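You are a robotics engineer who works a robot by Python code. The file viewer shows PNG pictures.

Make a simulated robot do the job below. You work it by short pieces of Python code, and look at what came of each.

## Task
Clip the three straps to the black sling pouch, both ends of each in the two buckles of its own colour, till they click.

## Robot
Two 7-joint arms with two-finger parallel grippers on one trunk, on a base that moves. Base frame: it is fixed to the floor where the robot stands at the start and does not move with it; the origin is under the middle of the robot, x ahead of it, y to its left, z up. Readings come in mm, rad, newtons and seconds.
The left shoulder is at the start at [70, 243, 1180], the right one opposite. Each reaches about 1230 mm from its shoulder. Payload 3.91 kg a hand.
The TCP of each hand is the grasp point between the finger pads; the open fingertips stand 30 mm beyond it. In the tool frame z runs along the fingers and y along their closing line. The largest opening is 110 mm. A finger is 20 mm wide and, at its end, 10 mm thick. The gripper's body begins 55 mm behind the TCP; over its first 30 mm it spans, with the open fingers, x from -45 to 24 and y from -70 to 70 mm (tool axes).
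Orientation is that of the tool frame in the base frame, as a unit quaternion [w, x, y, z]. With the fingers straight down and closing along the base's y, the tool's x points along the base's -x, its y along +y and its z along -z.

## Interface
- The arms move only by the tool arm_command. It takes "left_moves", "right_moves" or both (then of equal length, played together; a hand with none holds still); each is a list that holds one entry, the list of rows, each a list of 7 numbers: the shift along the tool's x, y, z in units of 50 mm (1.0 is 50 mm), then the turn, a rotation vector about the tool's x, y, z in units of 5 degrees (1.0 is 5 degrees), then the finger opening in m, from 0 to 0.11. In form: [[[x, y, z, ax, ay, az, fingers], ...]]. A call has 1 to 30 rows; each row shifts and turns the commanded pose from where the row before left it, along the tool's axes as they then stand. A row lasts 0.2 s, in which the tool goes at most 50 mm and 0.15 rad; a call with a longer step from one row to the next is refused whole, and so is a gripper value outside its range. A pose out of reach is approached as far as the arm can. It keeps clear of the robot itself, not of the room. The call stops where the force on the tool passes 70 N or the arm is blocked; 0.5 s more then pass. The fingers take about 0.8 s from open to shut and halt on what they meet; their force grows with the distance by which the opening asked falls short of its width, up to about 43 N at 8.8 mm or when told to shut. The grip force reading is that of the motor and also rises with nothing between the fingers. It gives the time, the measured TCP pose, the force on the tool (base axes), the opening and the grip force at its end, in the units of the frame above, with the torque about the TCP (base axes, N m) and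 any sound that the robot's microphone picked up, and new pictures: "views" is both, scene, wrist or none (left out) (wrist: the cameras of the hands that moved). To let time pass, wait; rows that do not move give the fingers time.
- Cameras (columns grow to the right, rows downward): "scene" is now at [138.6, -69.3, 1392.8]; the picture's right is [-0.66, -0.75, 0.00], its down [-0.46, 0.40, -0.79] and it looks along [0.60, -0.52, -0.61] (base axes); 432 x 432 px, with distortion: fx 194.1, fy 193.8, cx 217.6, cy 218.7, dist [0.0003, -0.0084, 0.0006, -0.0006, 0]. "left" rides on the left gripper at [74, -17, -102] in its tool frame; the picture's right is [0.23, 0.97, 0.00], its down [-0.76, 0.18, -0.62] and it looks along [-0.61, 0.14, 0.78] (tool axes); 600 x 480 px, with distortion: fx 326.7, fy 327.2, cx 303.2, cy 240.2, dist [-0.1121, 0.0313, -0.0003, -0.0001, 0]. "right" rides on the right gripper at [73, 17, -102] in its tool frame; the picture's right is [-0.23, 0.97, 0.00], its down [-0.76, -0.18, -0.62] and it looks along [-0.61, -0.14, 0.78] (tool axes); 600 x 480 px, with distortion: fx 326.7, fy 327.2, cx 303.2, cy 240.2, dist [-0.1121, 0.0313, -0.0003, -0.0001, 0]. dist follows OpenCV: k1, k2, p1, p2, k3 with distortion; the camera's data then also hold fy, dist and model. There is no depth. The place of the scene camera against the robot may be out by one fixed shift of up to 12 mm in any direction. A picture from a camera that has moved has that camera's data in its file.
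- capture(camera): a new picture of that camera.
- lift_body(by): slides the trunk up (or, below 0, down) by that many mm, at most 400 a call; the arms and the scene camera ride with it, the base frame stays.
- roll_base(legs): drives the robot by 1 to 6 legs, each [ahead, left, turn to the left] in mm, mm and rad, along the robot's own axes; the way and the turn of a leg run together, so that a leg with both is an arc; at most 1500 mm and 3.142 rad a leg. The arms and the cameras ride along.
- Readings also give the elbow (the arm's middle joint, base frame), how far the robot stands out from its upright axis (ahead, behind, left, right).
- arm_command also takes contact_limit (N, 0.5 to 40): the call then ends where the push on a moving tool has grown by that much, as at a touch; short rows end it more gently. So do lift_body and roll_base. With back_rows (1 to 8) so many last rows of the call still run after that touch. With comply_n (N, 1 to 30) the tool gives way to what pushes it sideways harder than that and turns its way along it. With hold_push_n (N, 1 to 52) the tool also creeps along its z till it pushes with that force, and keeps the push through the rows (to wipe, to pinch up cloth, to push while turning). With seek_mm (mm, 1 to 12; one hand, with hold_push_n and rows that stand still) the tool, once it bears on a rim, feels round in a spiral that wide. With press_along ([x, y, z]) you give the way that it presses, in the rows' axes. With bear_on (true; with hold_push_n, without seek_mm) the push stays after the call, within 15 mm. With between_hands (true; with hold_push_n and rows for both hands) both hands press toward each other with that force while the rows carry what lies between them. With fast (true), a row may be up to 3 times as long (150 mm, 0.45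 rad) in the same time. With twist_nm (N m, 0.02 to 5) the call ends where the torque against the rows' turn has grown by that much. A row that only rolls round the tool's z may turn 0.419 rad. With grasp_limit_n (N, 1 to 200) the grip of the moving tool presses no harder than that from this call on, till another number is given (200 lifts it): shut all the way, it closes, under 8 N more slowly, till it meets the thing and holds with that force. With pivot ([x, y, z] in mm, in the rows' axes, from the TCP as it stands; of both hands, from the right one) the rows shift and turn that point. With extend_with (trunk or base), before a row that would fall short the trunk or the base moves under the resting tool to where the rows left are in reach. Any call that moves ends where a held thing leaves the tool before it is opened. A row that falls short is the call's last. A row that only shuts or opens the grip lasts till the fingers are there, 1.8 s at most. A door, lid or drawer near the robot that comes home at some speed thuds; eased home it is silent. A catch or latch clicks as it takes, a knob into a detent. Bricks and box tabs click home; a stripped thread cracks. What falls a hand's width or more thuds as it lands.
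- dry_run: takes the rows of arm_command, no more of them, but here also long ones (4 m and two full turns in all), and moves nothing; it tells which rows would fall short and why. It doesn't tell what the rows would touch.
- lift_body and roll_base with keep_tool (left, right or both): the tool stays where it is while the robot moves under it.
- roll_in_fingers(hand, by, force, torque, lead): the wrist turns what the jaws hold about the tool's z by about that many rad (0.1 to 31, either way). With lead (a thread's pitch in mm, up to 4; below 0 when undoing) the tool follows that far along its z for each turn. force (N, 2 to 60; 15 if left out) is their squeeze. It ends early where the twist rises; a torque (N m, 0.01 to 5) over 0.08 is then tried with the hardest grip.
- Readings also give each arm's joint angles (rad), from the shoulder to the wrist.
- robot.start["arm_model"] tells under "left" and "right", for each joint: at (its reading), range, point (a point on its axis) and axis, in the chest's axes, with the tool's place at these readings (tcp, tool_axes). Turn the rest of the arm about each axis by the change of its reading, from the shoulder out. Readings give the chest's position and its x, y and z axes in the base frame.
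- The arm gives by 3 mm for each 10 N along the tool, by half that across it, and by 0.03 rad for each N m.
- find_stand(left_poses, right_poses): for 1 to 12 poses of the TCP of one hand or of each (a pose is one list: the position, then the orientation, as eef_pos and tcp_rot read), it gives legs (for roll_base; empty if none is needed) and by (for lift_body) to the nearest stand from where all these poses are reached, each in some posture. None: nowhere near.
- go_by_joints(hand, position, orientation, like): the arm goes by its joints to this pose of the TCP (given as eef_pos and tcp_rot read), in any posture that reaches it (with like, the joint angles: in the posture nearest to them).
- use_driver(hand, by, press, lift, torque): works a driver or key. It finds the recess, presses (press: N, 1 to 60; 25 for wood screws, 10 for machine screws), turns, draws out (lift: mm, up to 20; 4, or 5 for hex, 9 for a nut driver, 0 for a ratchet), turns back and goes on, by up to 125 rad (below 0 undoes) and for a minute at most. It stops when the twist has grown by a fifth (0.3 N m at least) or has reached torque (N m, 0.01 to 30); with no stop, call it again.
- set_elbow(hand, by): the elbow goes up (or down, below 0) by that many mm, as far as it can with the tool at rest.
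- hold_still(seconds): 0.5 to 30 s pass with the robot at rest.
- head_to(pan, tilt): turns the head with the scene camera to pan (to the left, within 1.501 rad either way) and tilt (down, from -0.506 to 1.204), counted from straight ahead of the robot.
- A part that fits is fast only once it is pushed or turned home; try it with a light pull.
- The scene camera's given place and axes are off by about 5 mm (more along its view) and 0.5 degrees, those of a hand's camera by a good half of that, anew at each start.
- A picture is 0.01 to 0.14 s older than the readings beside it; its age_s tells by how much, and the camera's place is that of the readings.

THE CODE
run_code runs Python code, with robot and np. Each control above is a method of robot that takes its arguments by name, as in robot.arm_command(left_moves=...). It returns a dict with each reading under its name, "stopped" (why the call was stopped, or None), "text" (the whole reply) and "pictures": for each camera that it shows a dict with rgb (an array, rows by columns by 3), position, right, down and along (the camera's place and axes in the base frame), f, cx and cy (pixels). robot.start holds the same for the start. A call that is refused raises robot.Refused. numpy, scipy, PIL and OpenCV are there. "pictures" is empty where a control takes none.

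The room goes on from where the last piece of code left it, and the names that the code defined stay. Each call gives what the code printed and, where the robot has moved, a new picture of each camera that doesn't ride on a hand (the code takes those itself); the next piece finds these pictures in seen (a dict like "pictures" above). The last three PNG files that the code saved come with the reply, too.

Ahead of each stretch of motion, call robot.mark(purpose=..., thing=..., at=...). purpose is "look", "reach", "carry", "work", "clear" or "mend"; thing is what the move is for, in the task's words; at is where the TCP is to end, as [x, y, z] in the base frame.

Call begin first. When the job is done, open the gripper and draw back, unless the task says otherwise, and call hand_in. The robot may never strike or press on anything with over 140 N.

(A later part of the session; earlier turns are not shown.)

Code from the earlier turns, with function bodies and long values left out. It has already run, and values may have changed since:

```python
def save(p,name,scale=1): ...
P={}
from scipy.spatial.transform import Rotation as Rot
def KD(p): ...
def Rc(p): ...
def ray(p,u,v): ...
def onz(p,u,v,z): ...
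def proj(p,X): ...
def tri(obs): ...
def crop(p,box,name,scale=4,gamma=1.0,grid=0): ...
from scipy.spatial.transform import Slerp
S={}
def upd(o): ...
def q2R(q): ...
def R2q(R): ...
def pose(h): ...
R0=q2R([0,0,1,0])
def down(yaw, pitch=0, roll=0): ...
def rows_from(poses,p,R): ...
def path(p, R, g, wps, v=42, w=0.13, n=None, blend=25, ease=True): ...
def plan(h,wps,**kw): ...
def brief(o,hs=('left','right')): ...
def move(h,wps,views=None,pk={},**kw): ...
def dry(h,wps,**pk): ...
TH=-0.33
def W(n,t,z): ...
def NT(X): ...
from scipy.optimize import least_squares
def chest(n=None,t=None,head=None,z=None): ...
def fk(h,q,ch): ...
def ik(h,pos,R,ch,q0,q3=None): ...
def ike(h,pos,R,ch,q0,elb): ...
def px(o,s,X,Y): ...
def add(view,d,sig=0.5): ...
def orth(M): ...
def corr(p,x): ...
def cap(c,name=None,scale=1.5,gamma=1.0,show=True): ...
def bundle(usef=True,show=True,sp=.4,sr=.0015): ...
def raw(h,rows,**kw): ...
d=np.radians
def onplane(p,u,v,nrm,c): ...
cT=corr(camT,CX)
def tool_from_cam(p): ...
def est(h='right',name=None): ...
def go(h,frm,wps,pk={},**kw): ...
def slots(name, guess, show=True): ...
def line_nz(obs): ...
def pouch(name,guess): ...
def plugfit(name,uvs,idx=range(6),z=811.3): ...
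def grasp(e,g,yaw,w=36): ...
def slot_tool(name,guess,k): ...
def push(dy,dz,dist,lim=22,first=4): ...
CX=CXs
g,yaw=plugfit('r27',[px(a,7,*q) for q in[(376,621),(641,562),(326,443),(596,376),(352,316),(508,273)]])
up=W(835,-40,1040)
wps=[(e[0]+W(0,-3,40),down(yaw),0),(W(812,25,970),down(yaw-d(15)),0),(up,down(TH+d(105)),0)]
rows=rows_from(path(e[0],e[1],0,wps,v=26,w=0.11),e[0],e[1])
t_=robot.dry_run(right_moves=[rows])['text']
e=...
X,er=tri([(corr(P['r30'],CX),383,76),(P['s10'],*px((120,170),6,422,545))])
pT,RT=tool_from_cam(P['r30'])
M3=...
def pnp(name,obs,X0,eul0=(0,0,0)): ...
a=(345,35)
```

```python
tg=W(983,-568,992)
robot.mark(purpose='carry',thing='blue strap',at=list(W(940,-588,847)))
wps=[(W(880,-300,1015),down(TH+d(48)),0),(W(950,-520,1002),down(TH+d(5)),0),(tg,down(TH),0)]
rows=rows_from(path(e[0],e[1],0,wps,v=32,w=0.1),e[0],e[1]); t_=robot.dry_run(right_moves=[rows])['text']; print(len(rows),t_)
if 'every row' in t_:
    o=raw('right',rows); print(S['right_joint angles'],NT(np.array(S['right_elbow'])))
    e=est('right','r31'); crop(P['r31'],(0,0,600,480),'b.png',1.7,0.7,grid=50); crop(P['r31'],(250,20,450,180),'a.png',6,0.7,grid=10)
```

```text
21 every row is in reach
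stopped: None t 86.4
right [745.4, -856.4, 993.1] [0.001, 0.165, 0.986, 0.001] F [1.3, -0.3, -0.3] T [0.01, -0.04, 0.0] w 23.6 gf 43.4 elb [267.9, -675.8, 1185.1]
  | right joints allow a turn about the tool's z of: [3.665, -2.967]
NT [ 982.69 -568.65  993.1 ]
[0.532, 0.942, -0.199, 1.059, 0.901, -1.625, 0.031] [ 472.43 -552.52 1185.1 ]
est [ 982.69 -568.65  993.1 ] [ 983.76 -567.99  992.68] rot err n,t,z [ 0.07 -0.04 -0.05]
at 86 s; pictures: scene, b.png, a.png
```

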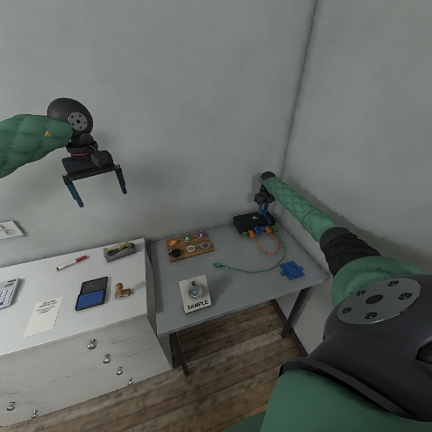

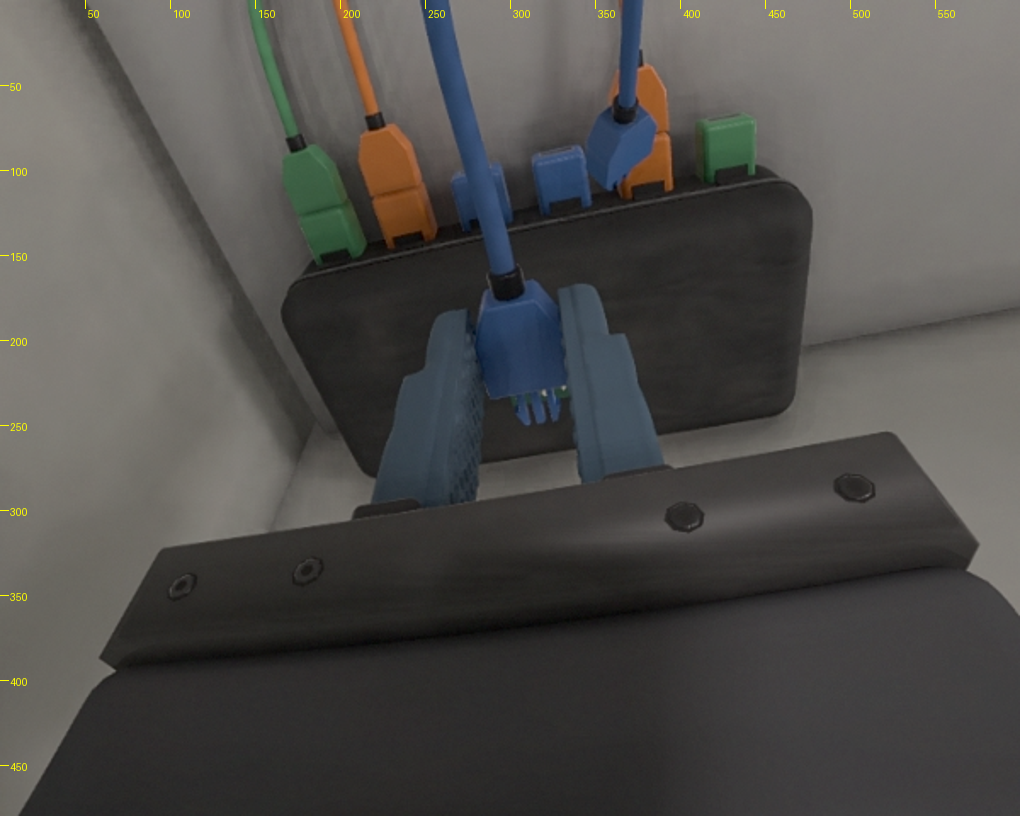

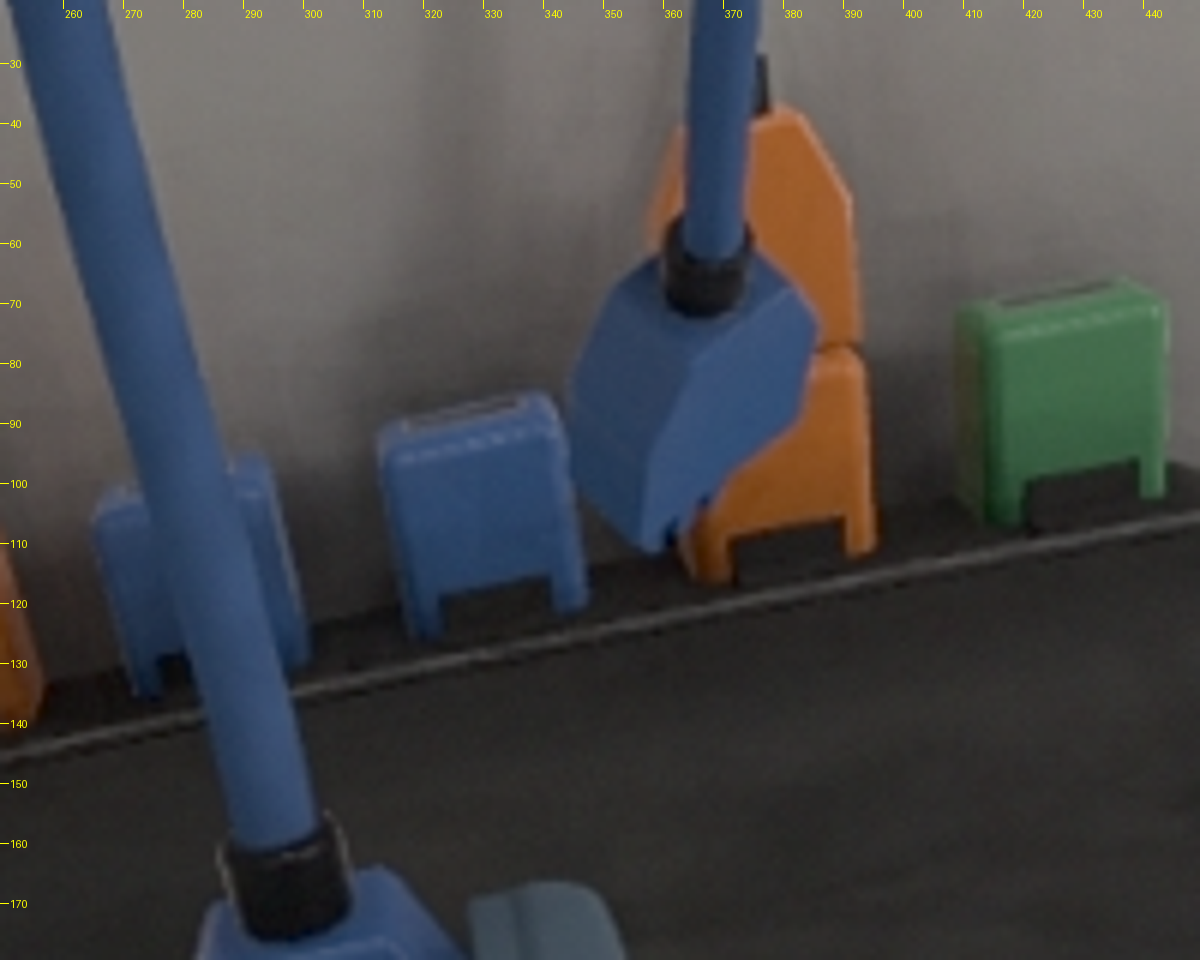

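```python
import time
time.sleep(1.0)
e=est('right','r32'); print(S['t']); crop(P['r32'],(330,45,410,125),'a.png',11,0.7,grid=10)
a=(250,20)
F_,R_=pnp('r31',{k:px(a,6,*v) for k,v in dict(RR=(692,362),RL=(787,284),SR=(647,478),SL=(819,325),FR=(645,553),FL=(800,425),RRb=(610,290),SRb=(571,390),FRb=(578,492)).items()},W(965,-520,870),(0,45,-30))
```

```text
est [ 982.69 -568.65  993.1 ] [ 984.01 -567.62  992.22] rot err n,t,z [ 0.07 -0.02 -0.03]
86.4
front face [ 970.59 -523.24  870.49] in tool [ 13.13  44.73 122.19] tip in tool [  1.67  44.15 131.85] yaw(rel hand),pitch(down),roll(left up) [ -2.9   40.08 -33.49] sd [0.48 0.15 1.46] [0.53 0.52 0.72] res 2.42
at 87 s; pictures: a.png
```

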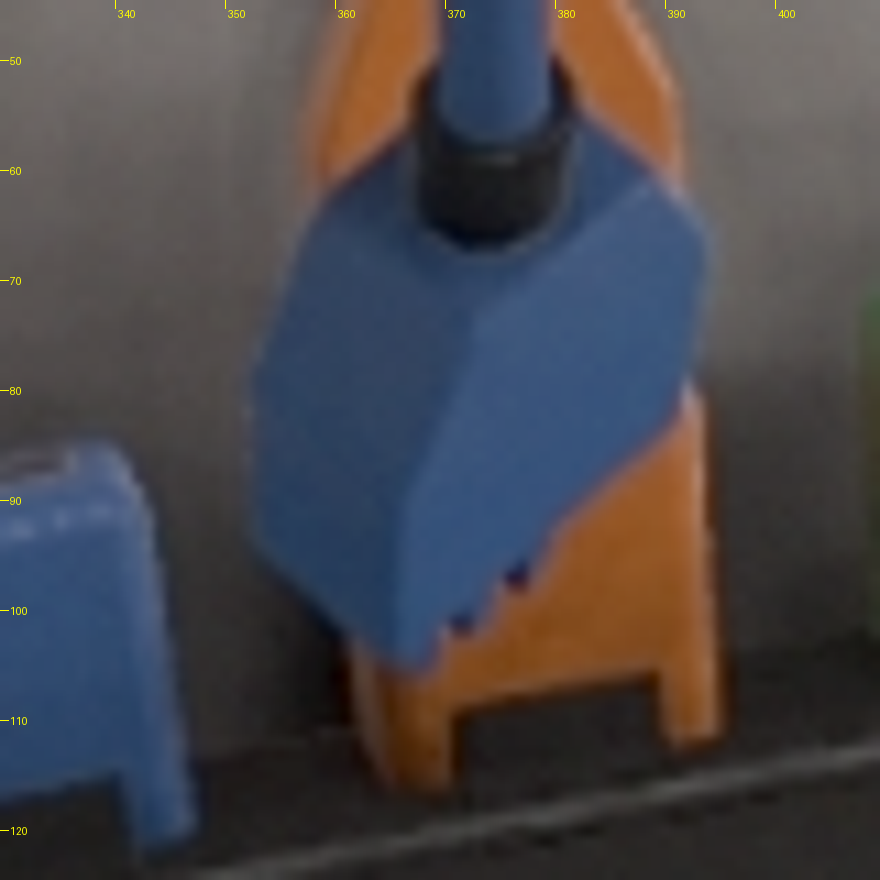

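```python
def bluec(p):
    im=p['rgb'].astype(float)[55:115,348:410]; m=(im[...,2]>im[...,0]*1.5+3); yy,xx=np.nonzero(m); return np.array([xx.mean()+348,yy.mean()+55])
print(bluec(P['r30']),bluec(P['r31']),bluec(P['r32']))
for i in range(8):
    time.sleep(0.13); p=cap('right','r33',show=False); print(S['t'],bluec(p))
crop(P['r33'],(330,45,410,125),'a.png',11,0.7,grid=10)
```

```text
[381.59  76.88] [363.97  84.14] [371.43  79.46]
86.4 [371.44  79.52]
86.4 [371.43  79.49]
86.4 [371.41  79.51]
86.4 [371.46  79.53]
86.4 [371.44  79.5 ]
86.4 [371.46  79.5 ]
86.4 [371.44  79.48]
86.4 [371.42  79.57]
at 87 s; pictures: a.png
```

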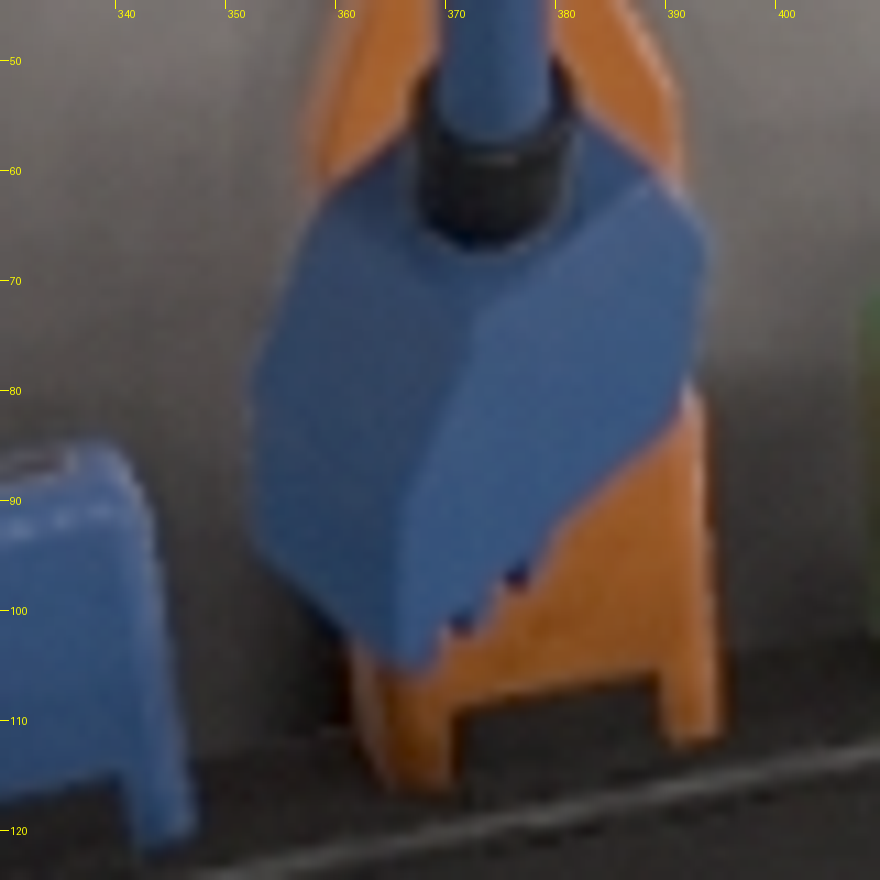

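```python
o=upd(robot.hold_still(seconds=1.0))
for i in range(3):
    p=cap('right','r33',show=False); print(S['t'],bluec(p),p['age_s'])
crop(P['r33'],(330,45,410,125),'a.png',11,0.7,grid=10)
```

```text
88.1 [372.53  78.53] 0.05
88.1 [372.51  78.52] 0.05
88.1 [372.51  78.54] 0.05
at 88 s; pictures: scene, a.png
```

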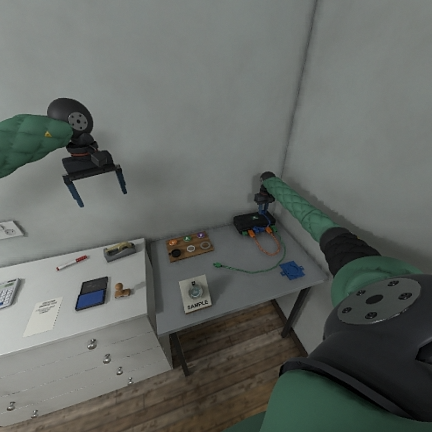

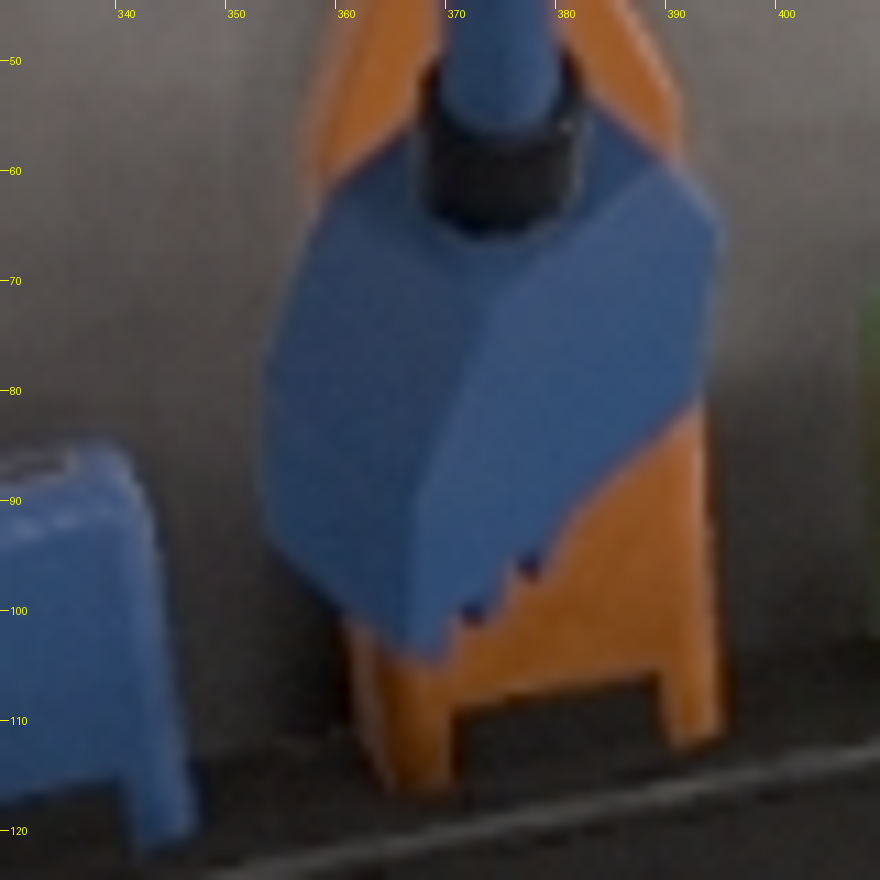

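```python
p=corr(P['r33'],CX); c_=(onz(p,*px((330,45),11,452,712),832.5)+onz(p,*px((330,45),11,660,675),832.5))/2; print('o2 face',NT(c_)-[20.5,0,0])
t2=NT(c_)[1]; tl=t2+2-51.5
wps=[(W(983,tl,975),down(TH),0),(W(982,tl,966),down(TH),0),(W(970,tl-2,940),down(TH),0),(W(960,tl-8,912),down(TH),0),(W(954,tl-16,885),down(TH),0)]
o=go('right',e,wps,pk=dict(v=11))
e=est('right','r34'); crop(P['r34'],(0,0,600,480),'b.png',1.7,0.7,grid=50); crop(P['r34'],(270,90,490,270),'a.png',5,0.7,grid=10)
```

```text
o2 face [ 972.92 -507.15  832.5 ]
stopped: None t 90.9
right [718.2, -851.8, 882.7] [0.0, 0.165, 0.986, 0.001] F [-0.1, 0.4, 0.5] T [-0.01, -0.01, 0.04] w 23.6 gf 42.7 elb [246.9, -660.8, 1147.8]
  | right joints allow a turn about the tool's z of: [3.665, -2.967]
NT [ 955.47 -573.11  882.7 ]
est [ 955.47 -573.11  882.7 ] [ 953.78 -571.5   884.42] rot err n,t,z [ 0.03  0.09 -0.  ]
at 91 s; pictures: scene, b.png, a.png
```

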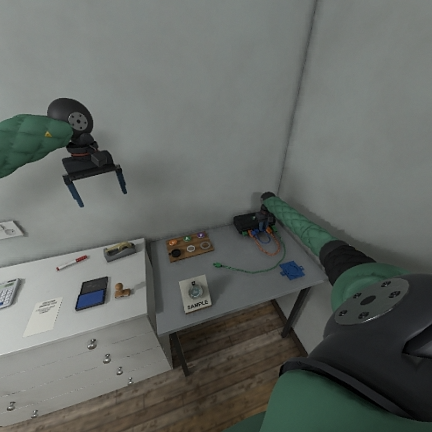

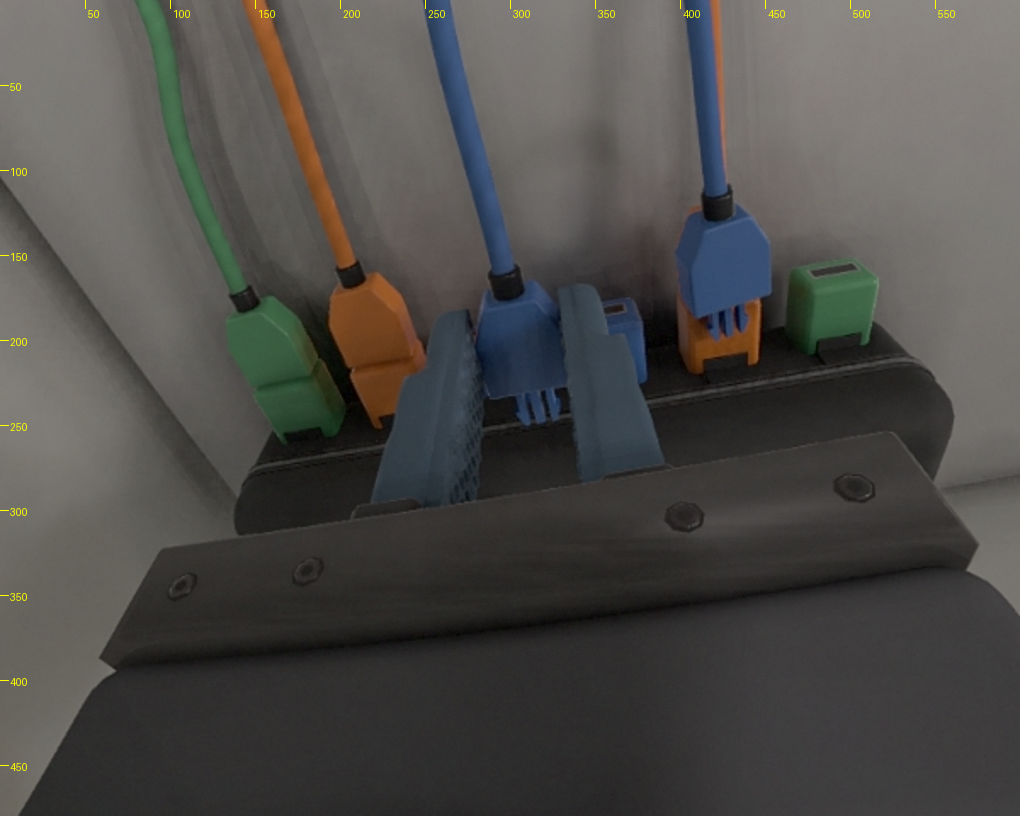

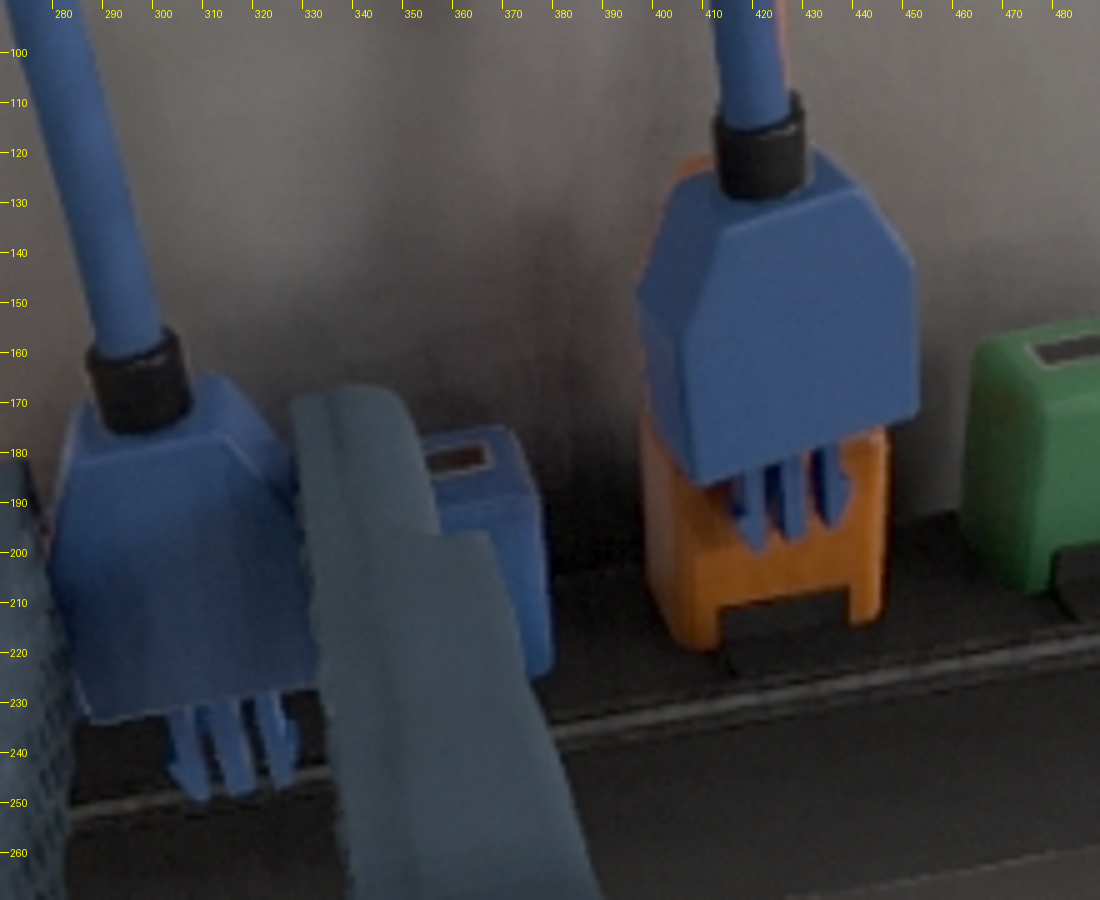

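```python
o=go('right',e,[(W(945,-582,870),down(TH),0),(W(940,-587,861),down(TH),0),(W(939.5,-587.2,847),down(TH),0)],pk=dict(v=8))
e=est('right','r35'); crop(P['r35'],(0,0,600,480),'b.png',1.7,0.7,grid=50); crop(P['r35'],(270,120,550,290),'a.png',4.5,0.7,grid=10)
```

```text
stopped: None t 92.8
right [698.3, -861.0, 846.4] [0.0, 0.165, 0.986, 0.001] F [0.7, -0.5, -0.6] T [-0.03, -0.01, 0.01] w 23.6 gf 42.9 elb [236.2, -656.2, 1136.2]
  | right joints allow a turn about the tool's z of: [3.665, -2.967]
NT [ 939.62 -588.26  846.4 ]
est [ 939.62 -588.26  846.4 ] [ 940.4  -587.82  848.85] rot err n,t,z [ 0.04  0.03 -0.03]
at 93 s; pictures: scene, b.png, a.png
```

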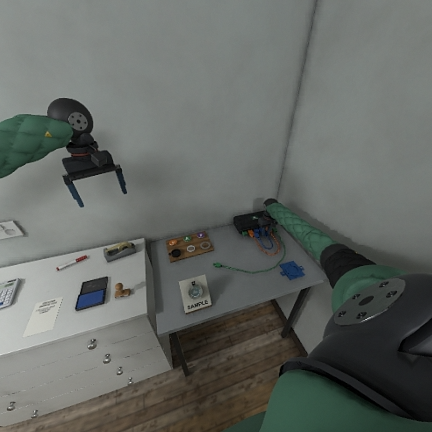

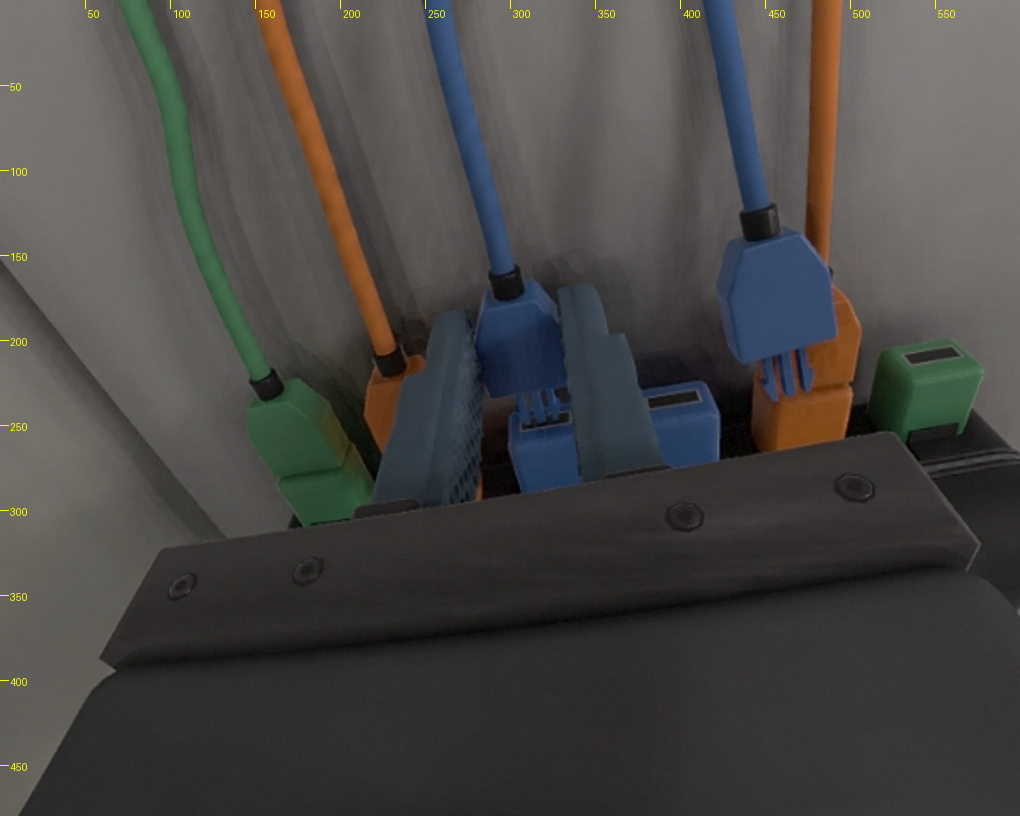

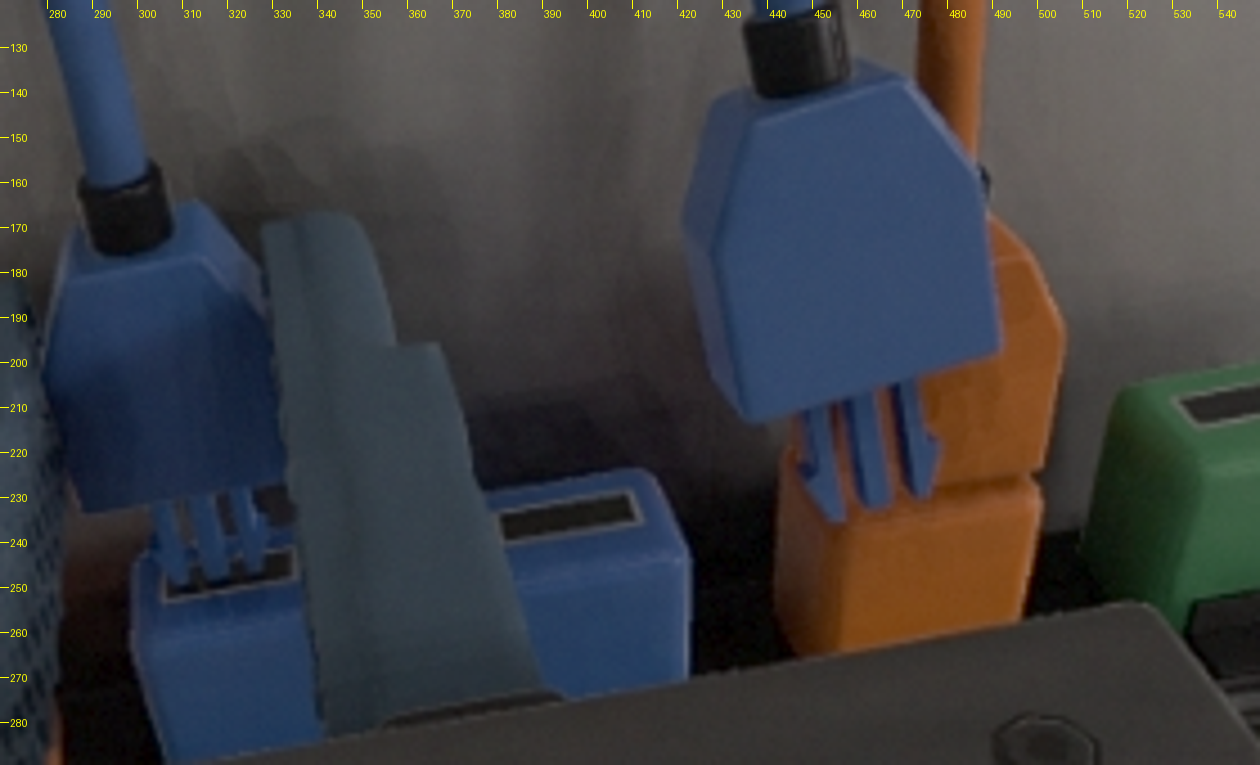

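```python
x,ang=slot_tool('r35',dict(b2=(396,234),g2=(548,208)),'b1')
crop(P['r35'],(275,210,345,270),'a.png',14,0.6,grid=10)
print('slot ray',onplane(cT,*px((270,120),4.5,228,574),np.array([0,0,1.]),x[2]))
a=(270,120)
F_,R_=pnp('r35',{k:px(a,4.5,*v) for k,v in dict(RR=(754,122),RL=(905,80),SR=(716,258),SL=(978,180),FR=(745,422),FL=(1003,348),SRb=(683,215),tip=(873,506)).items()},W(955,-520,835),(5,0,0))
```

```text
pouch mid [ 972.11 -567.04] scaled [ 971.82 -567.05] z 823.2 angle -1.01 res 0.0
    r35 b1 in tool [-31.09   0.83  25.67]
slot ray [-31.02   0.87  25.67]
front face [ 948.74 -520.32  835.99] in tool [-8.39 67.5  12.82] tip in tool [-23.01  69.15   9.9 ] yaw(rel hand),pitch(down),roll(left up) [  6.44 -11.17   0.3 ] sd [0.39 0.12 0.47] [0.25 0.58 0.63] res 0.82
at 93 s; pictures: a.png
```

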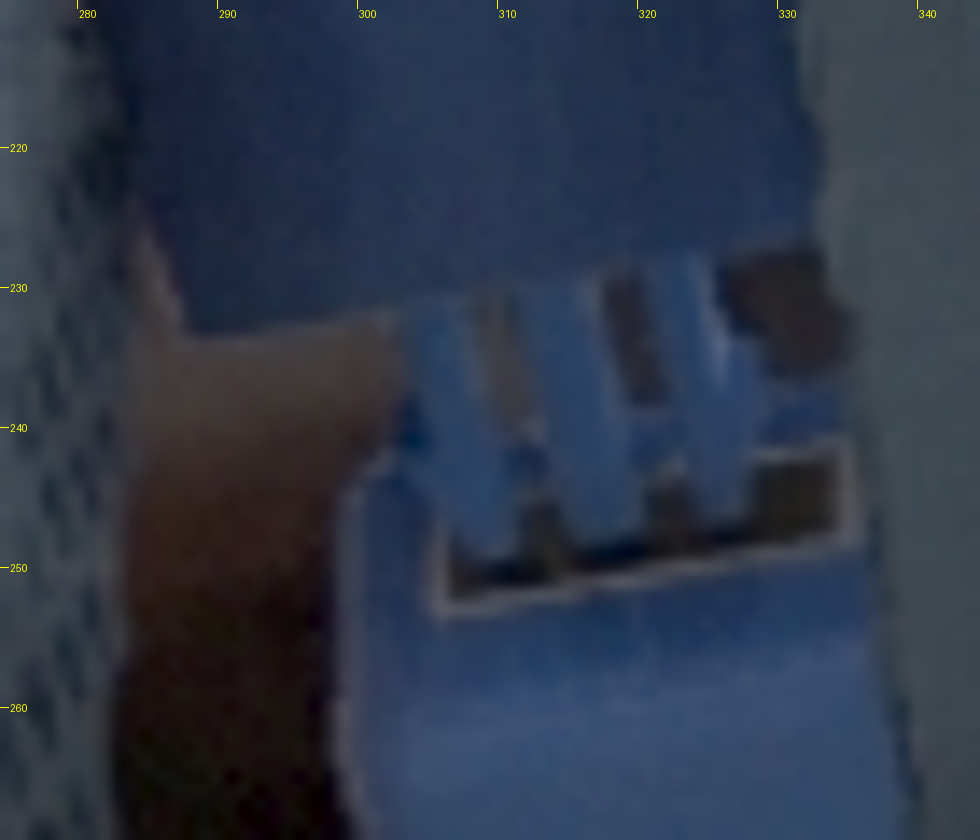

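```python
robot.mark(purpose='work',thing='blue strap',at=list(W(963,-587,847)))
o=push(0.65,0.9,25.5,first=0.5)
e=est('right','r36'); crop(P['r36'],(0,0,600,480),'b.png',1.7,0.7,grid=50); crop(P['r36'],(270,90,550,290),'a.png',4.5,0.7,grid=10)
```

```text
stopped: None t 96.1
right [720.1, -868.4, 846.8] [-0.005, 0.165, 0.986, 0.0] F [-12.4, 2.2, 1.6] T [0.04, 0.24, 0.03] w 23.6 gf 42.9 elb [272.5, -644.4, 1145.4]
  | right joints allow a turn about the tool's z of: [3.316, -2.967]
  | heard: snap
NT [ 962.64 -588.2   846.8 ]
F [-12.44  -1.94   1.6 ]
est [ 962.64 -588.2   846.8 ] [ 960.59 -586.74  847.14] rot err n,t,z [-0.08  0.58 -0.03]
at 96 s; pictures: scene, b.png, a.png
```

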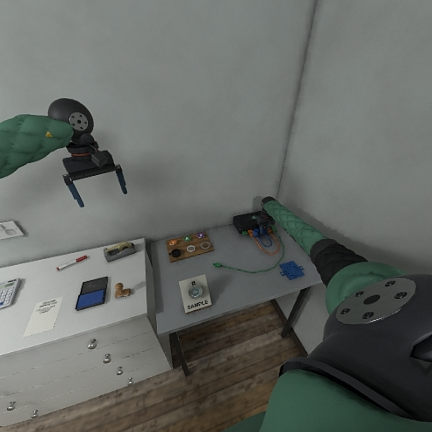

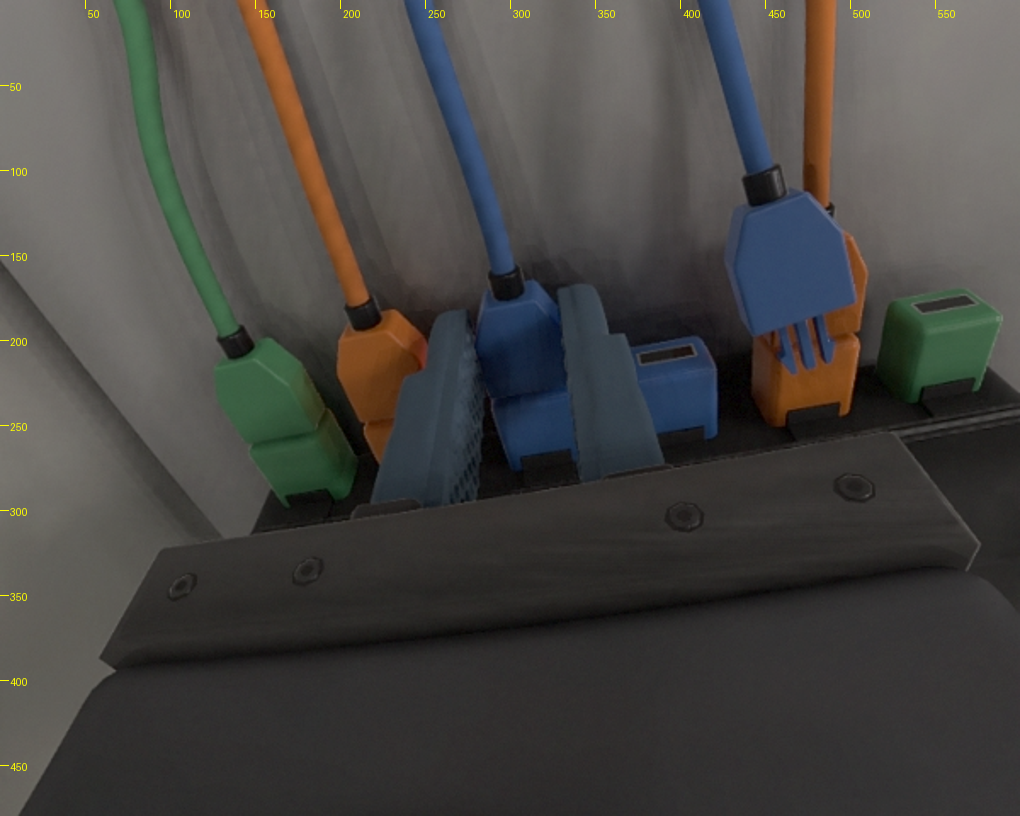

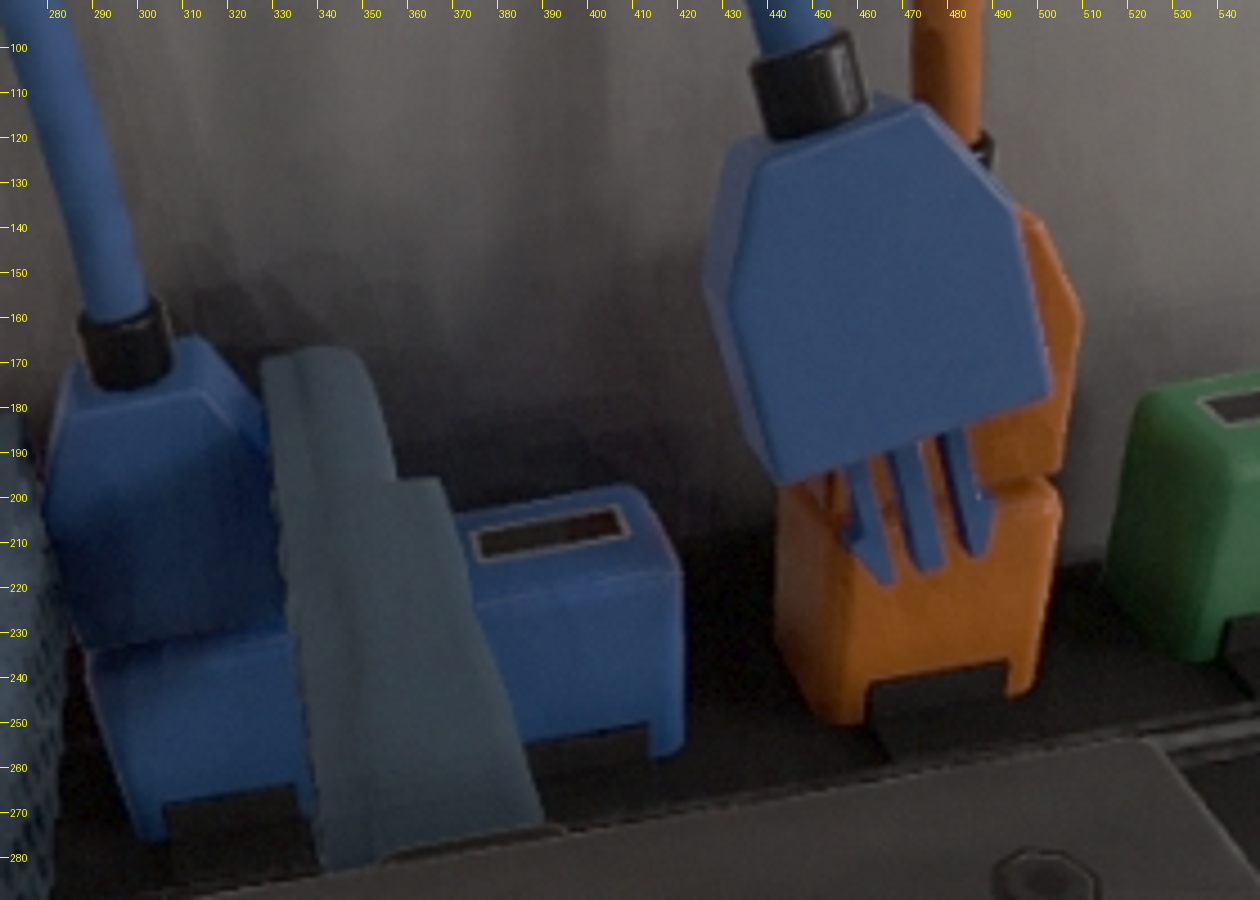

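```python
o=raw('right',[[2.7/50,0,0,0,0,0,0]]*3)
e=est('right','r37'); crop(P['r37'],(270,90,550,290),'b.png',4,0.7,grid=10)
pouch('r37',dict(b2=(391.5,207.5),g2=(555.5,178)))
crop(P['r37'],(410,90,530,230),'a.png',8,0.6,grid=10)
```

```text
stopped: None t 97.0
right [715.7, -865.1, 847.8] [0.0, 0.166, 0.986, 0.0] F [3.0, -0.3, 1.0] T [0.02, -0.07, -0.01] w 23.6 gf 42.7 elb [260.3, -647.8, 1142.3]
  | right joints allow a turn about the tool's z of: [3.665, -2.967]
NT [ 957.41 -586.5   847.8 ]
est [ 957.41 -586.5   847.8 ] [ 958.36 -583.46  846.27] rot err n,t,z [ 0.01  0.01 -0.08]
pouch mid [ 963.85 -564.04] scaled [ 965.21 -564.01] z 820.7 angle -4.35 res 0.0
at 97 s; pictures: scene, b.png, a.png
```

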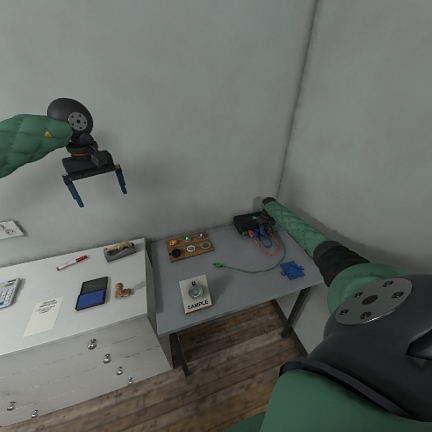

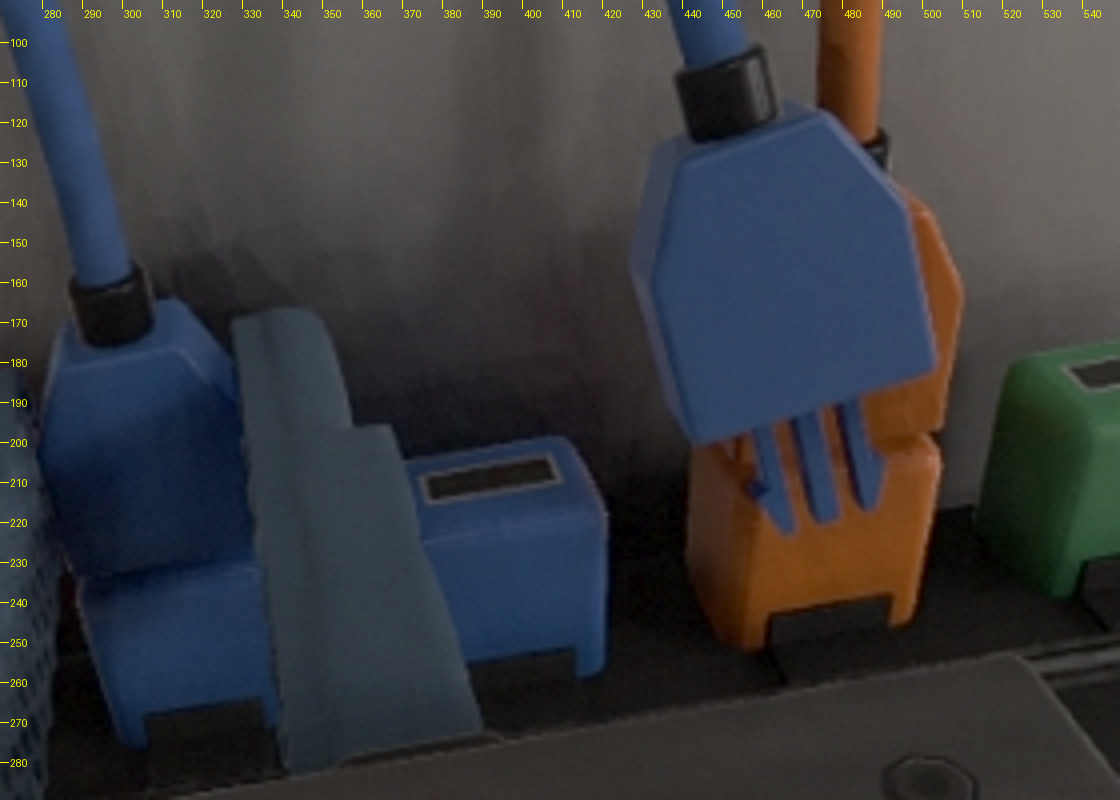

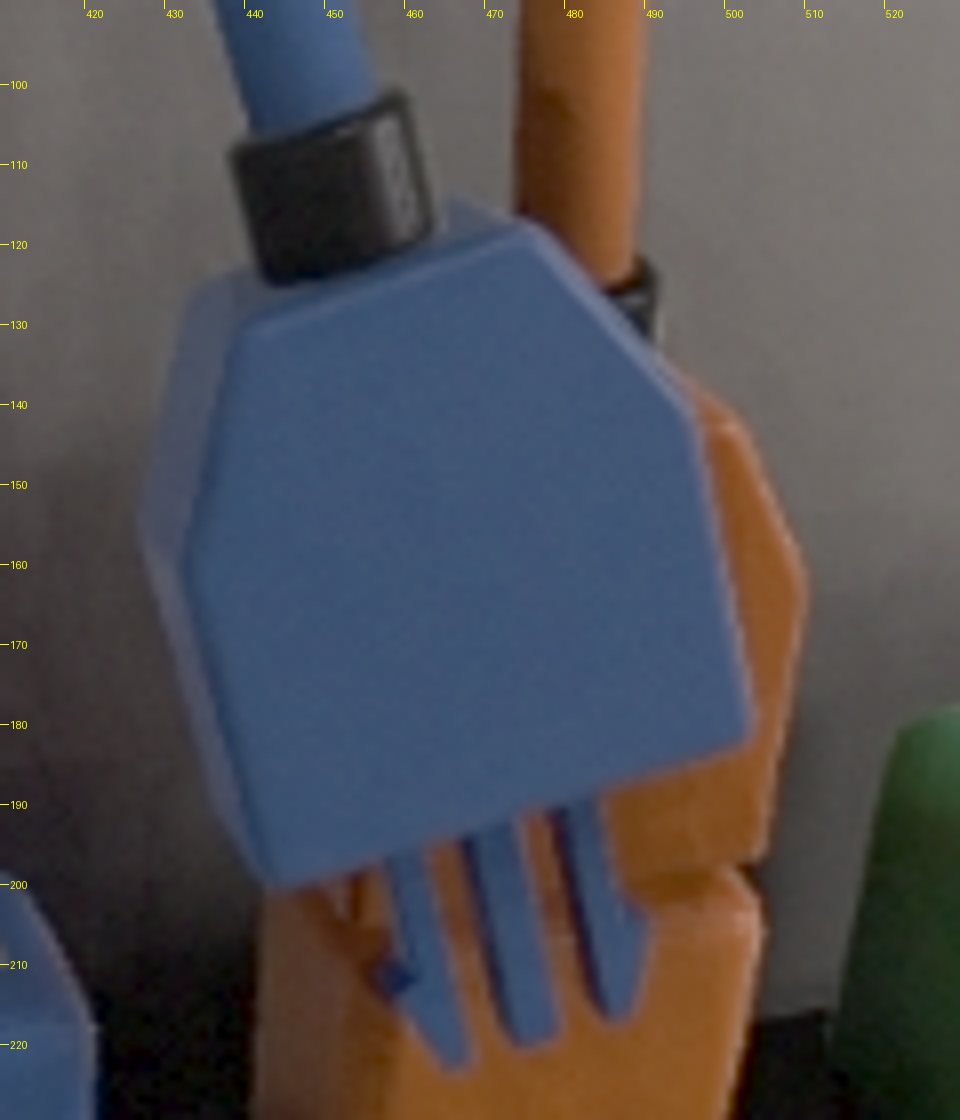

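```python
pouch('r37',dict(b2=(392,208.5),g2=(555,181)))
a=(410,90)
F_,R_=pnp('r37',{k:px(a,8,*v) for k,v in dict(RR=(245,335),RL=(536,232),SR=(190,575),SL=(697,418),FR=(275,892),FL=(756,738),SRb=(140,520),RRb=(200,292),tip=(537,1042)).items()},W(960,-515,836),(12,-10,0))
print(NT(tool_from_cam(P['r37'])[0]))
```

```text
pouch mid [ 971.84 -563.4 ] scaled [ 972.97 -563.37] z 821.2 angle -1.18 res 0.0
front face [ 958.59 -513.05  836.5 ] in tool [-0.3  70.41  9.81] tip in tool [-14.7   73.03   6.52] yaw(rel hand),pitch(down),roll(left up) [ 10.31 -12.66   4.01] sd [0.28 0.11 0.39] [0.23 0.52 0.57] res 0.91
[ 958.36 -583.46  846.27]
at 97 s; pictures: none, as the robot has not moved
```

```python
def grasp_pose(F,R,h=26.5): return F+R.apply([-13.3,0,h]),R*R0
pT,RT=tool_from_cam(P['r37'])
gp,gR=grasp_pose(F_+(e[0]-pT),R_); print(NT(gp))
robot.mark(purpose='clear',thing='blue strap',at=list(e[0]+[0,0,35]))
o=raw('right',[[0,0,0,0,0,0,0.030]])
hv=gp+gR.apply([0,0,-20])
robot.mark(purpose='reach',thing='blue strap',at=list(gp))
mid=Slerp([0,1],Rot.concatenate([e[1],gR]))
o=go('right',e,[(e[0]+W(-2,0,30),mid(0.05),30),(e[0]+W(-14,30,45),mid(0.6),35),(hv+[0,0,6],gR,38),(hv,gR,38)],pk=dict(v=20,w=0.1))
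e=est('right','r38'); crop(P['r38'],(0,0,600,480),'b.png',1.7,0.7,grid=50); crop(P['r38'],(245,125,375,255),'a.png',8,0.6,grid=10)
```

```text
[ 939.99 -519.77  860.14]
stopped: None t 97.8
right [714.6, -865.3, 846.7] [0.0, 0.166, 0.986, 0.001] F [0.0, 0.7, 0.1] T [-0.06, 0.01, 0.02] w 29.7 gf 0.0 elb [258.6, -649.2, 1140.0]
  | right joints allow a turn about the tool's z of: [3.665, -2.967]
NT [ 956.44 -587.05  846.7 ]
stopped: None t 99.7
right [715.2, -799.6, 878.5] [0.114, 0.071, 0.991, 0.028] F [-0.4, 1.0, 0.6] T [0.02, -0.02, 0.0] w 37.9 gf 0.1 elb [179.7, -661.9, 1125.3]
  | right joints allow a turn about the tool's z of: [4.363, -2.967]
NT [ 935.71 -524.7   878.5 ]
est [ 935.71 -524.7   878.5 ] [ 936.49 -524.05  877.85] rot err n,t,z [  5.31 -12.34  10.77]
at 100 s; pictures: scene, b.png, a.png
```

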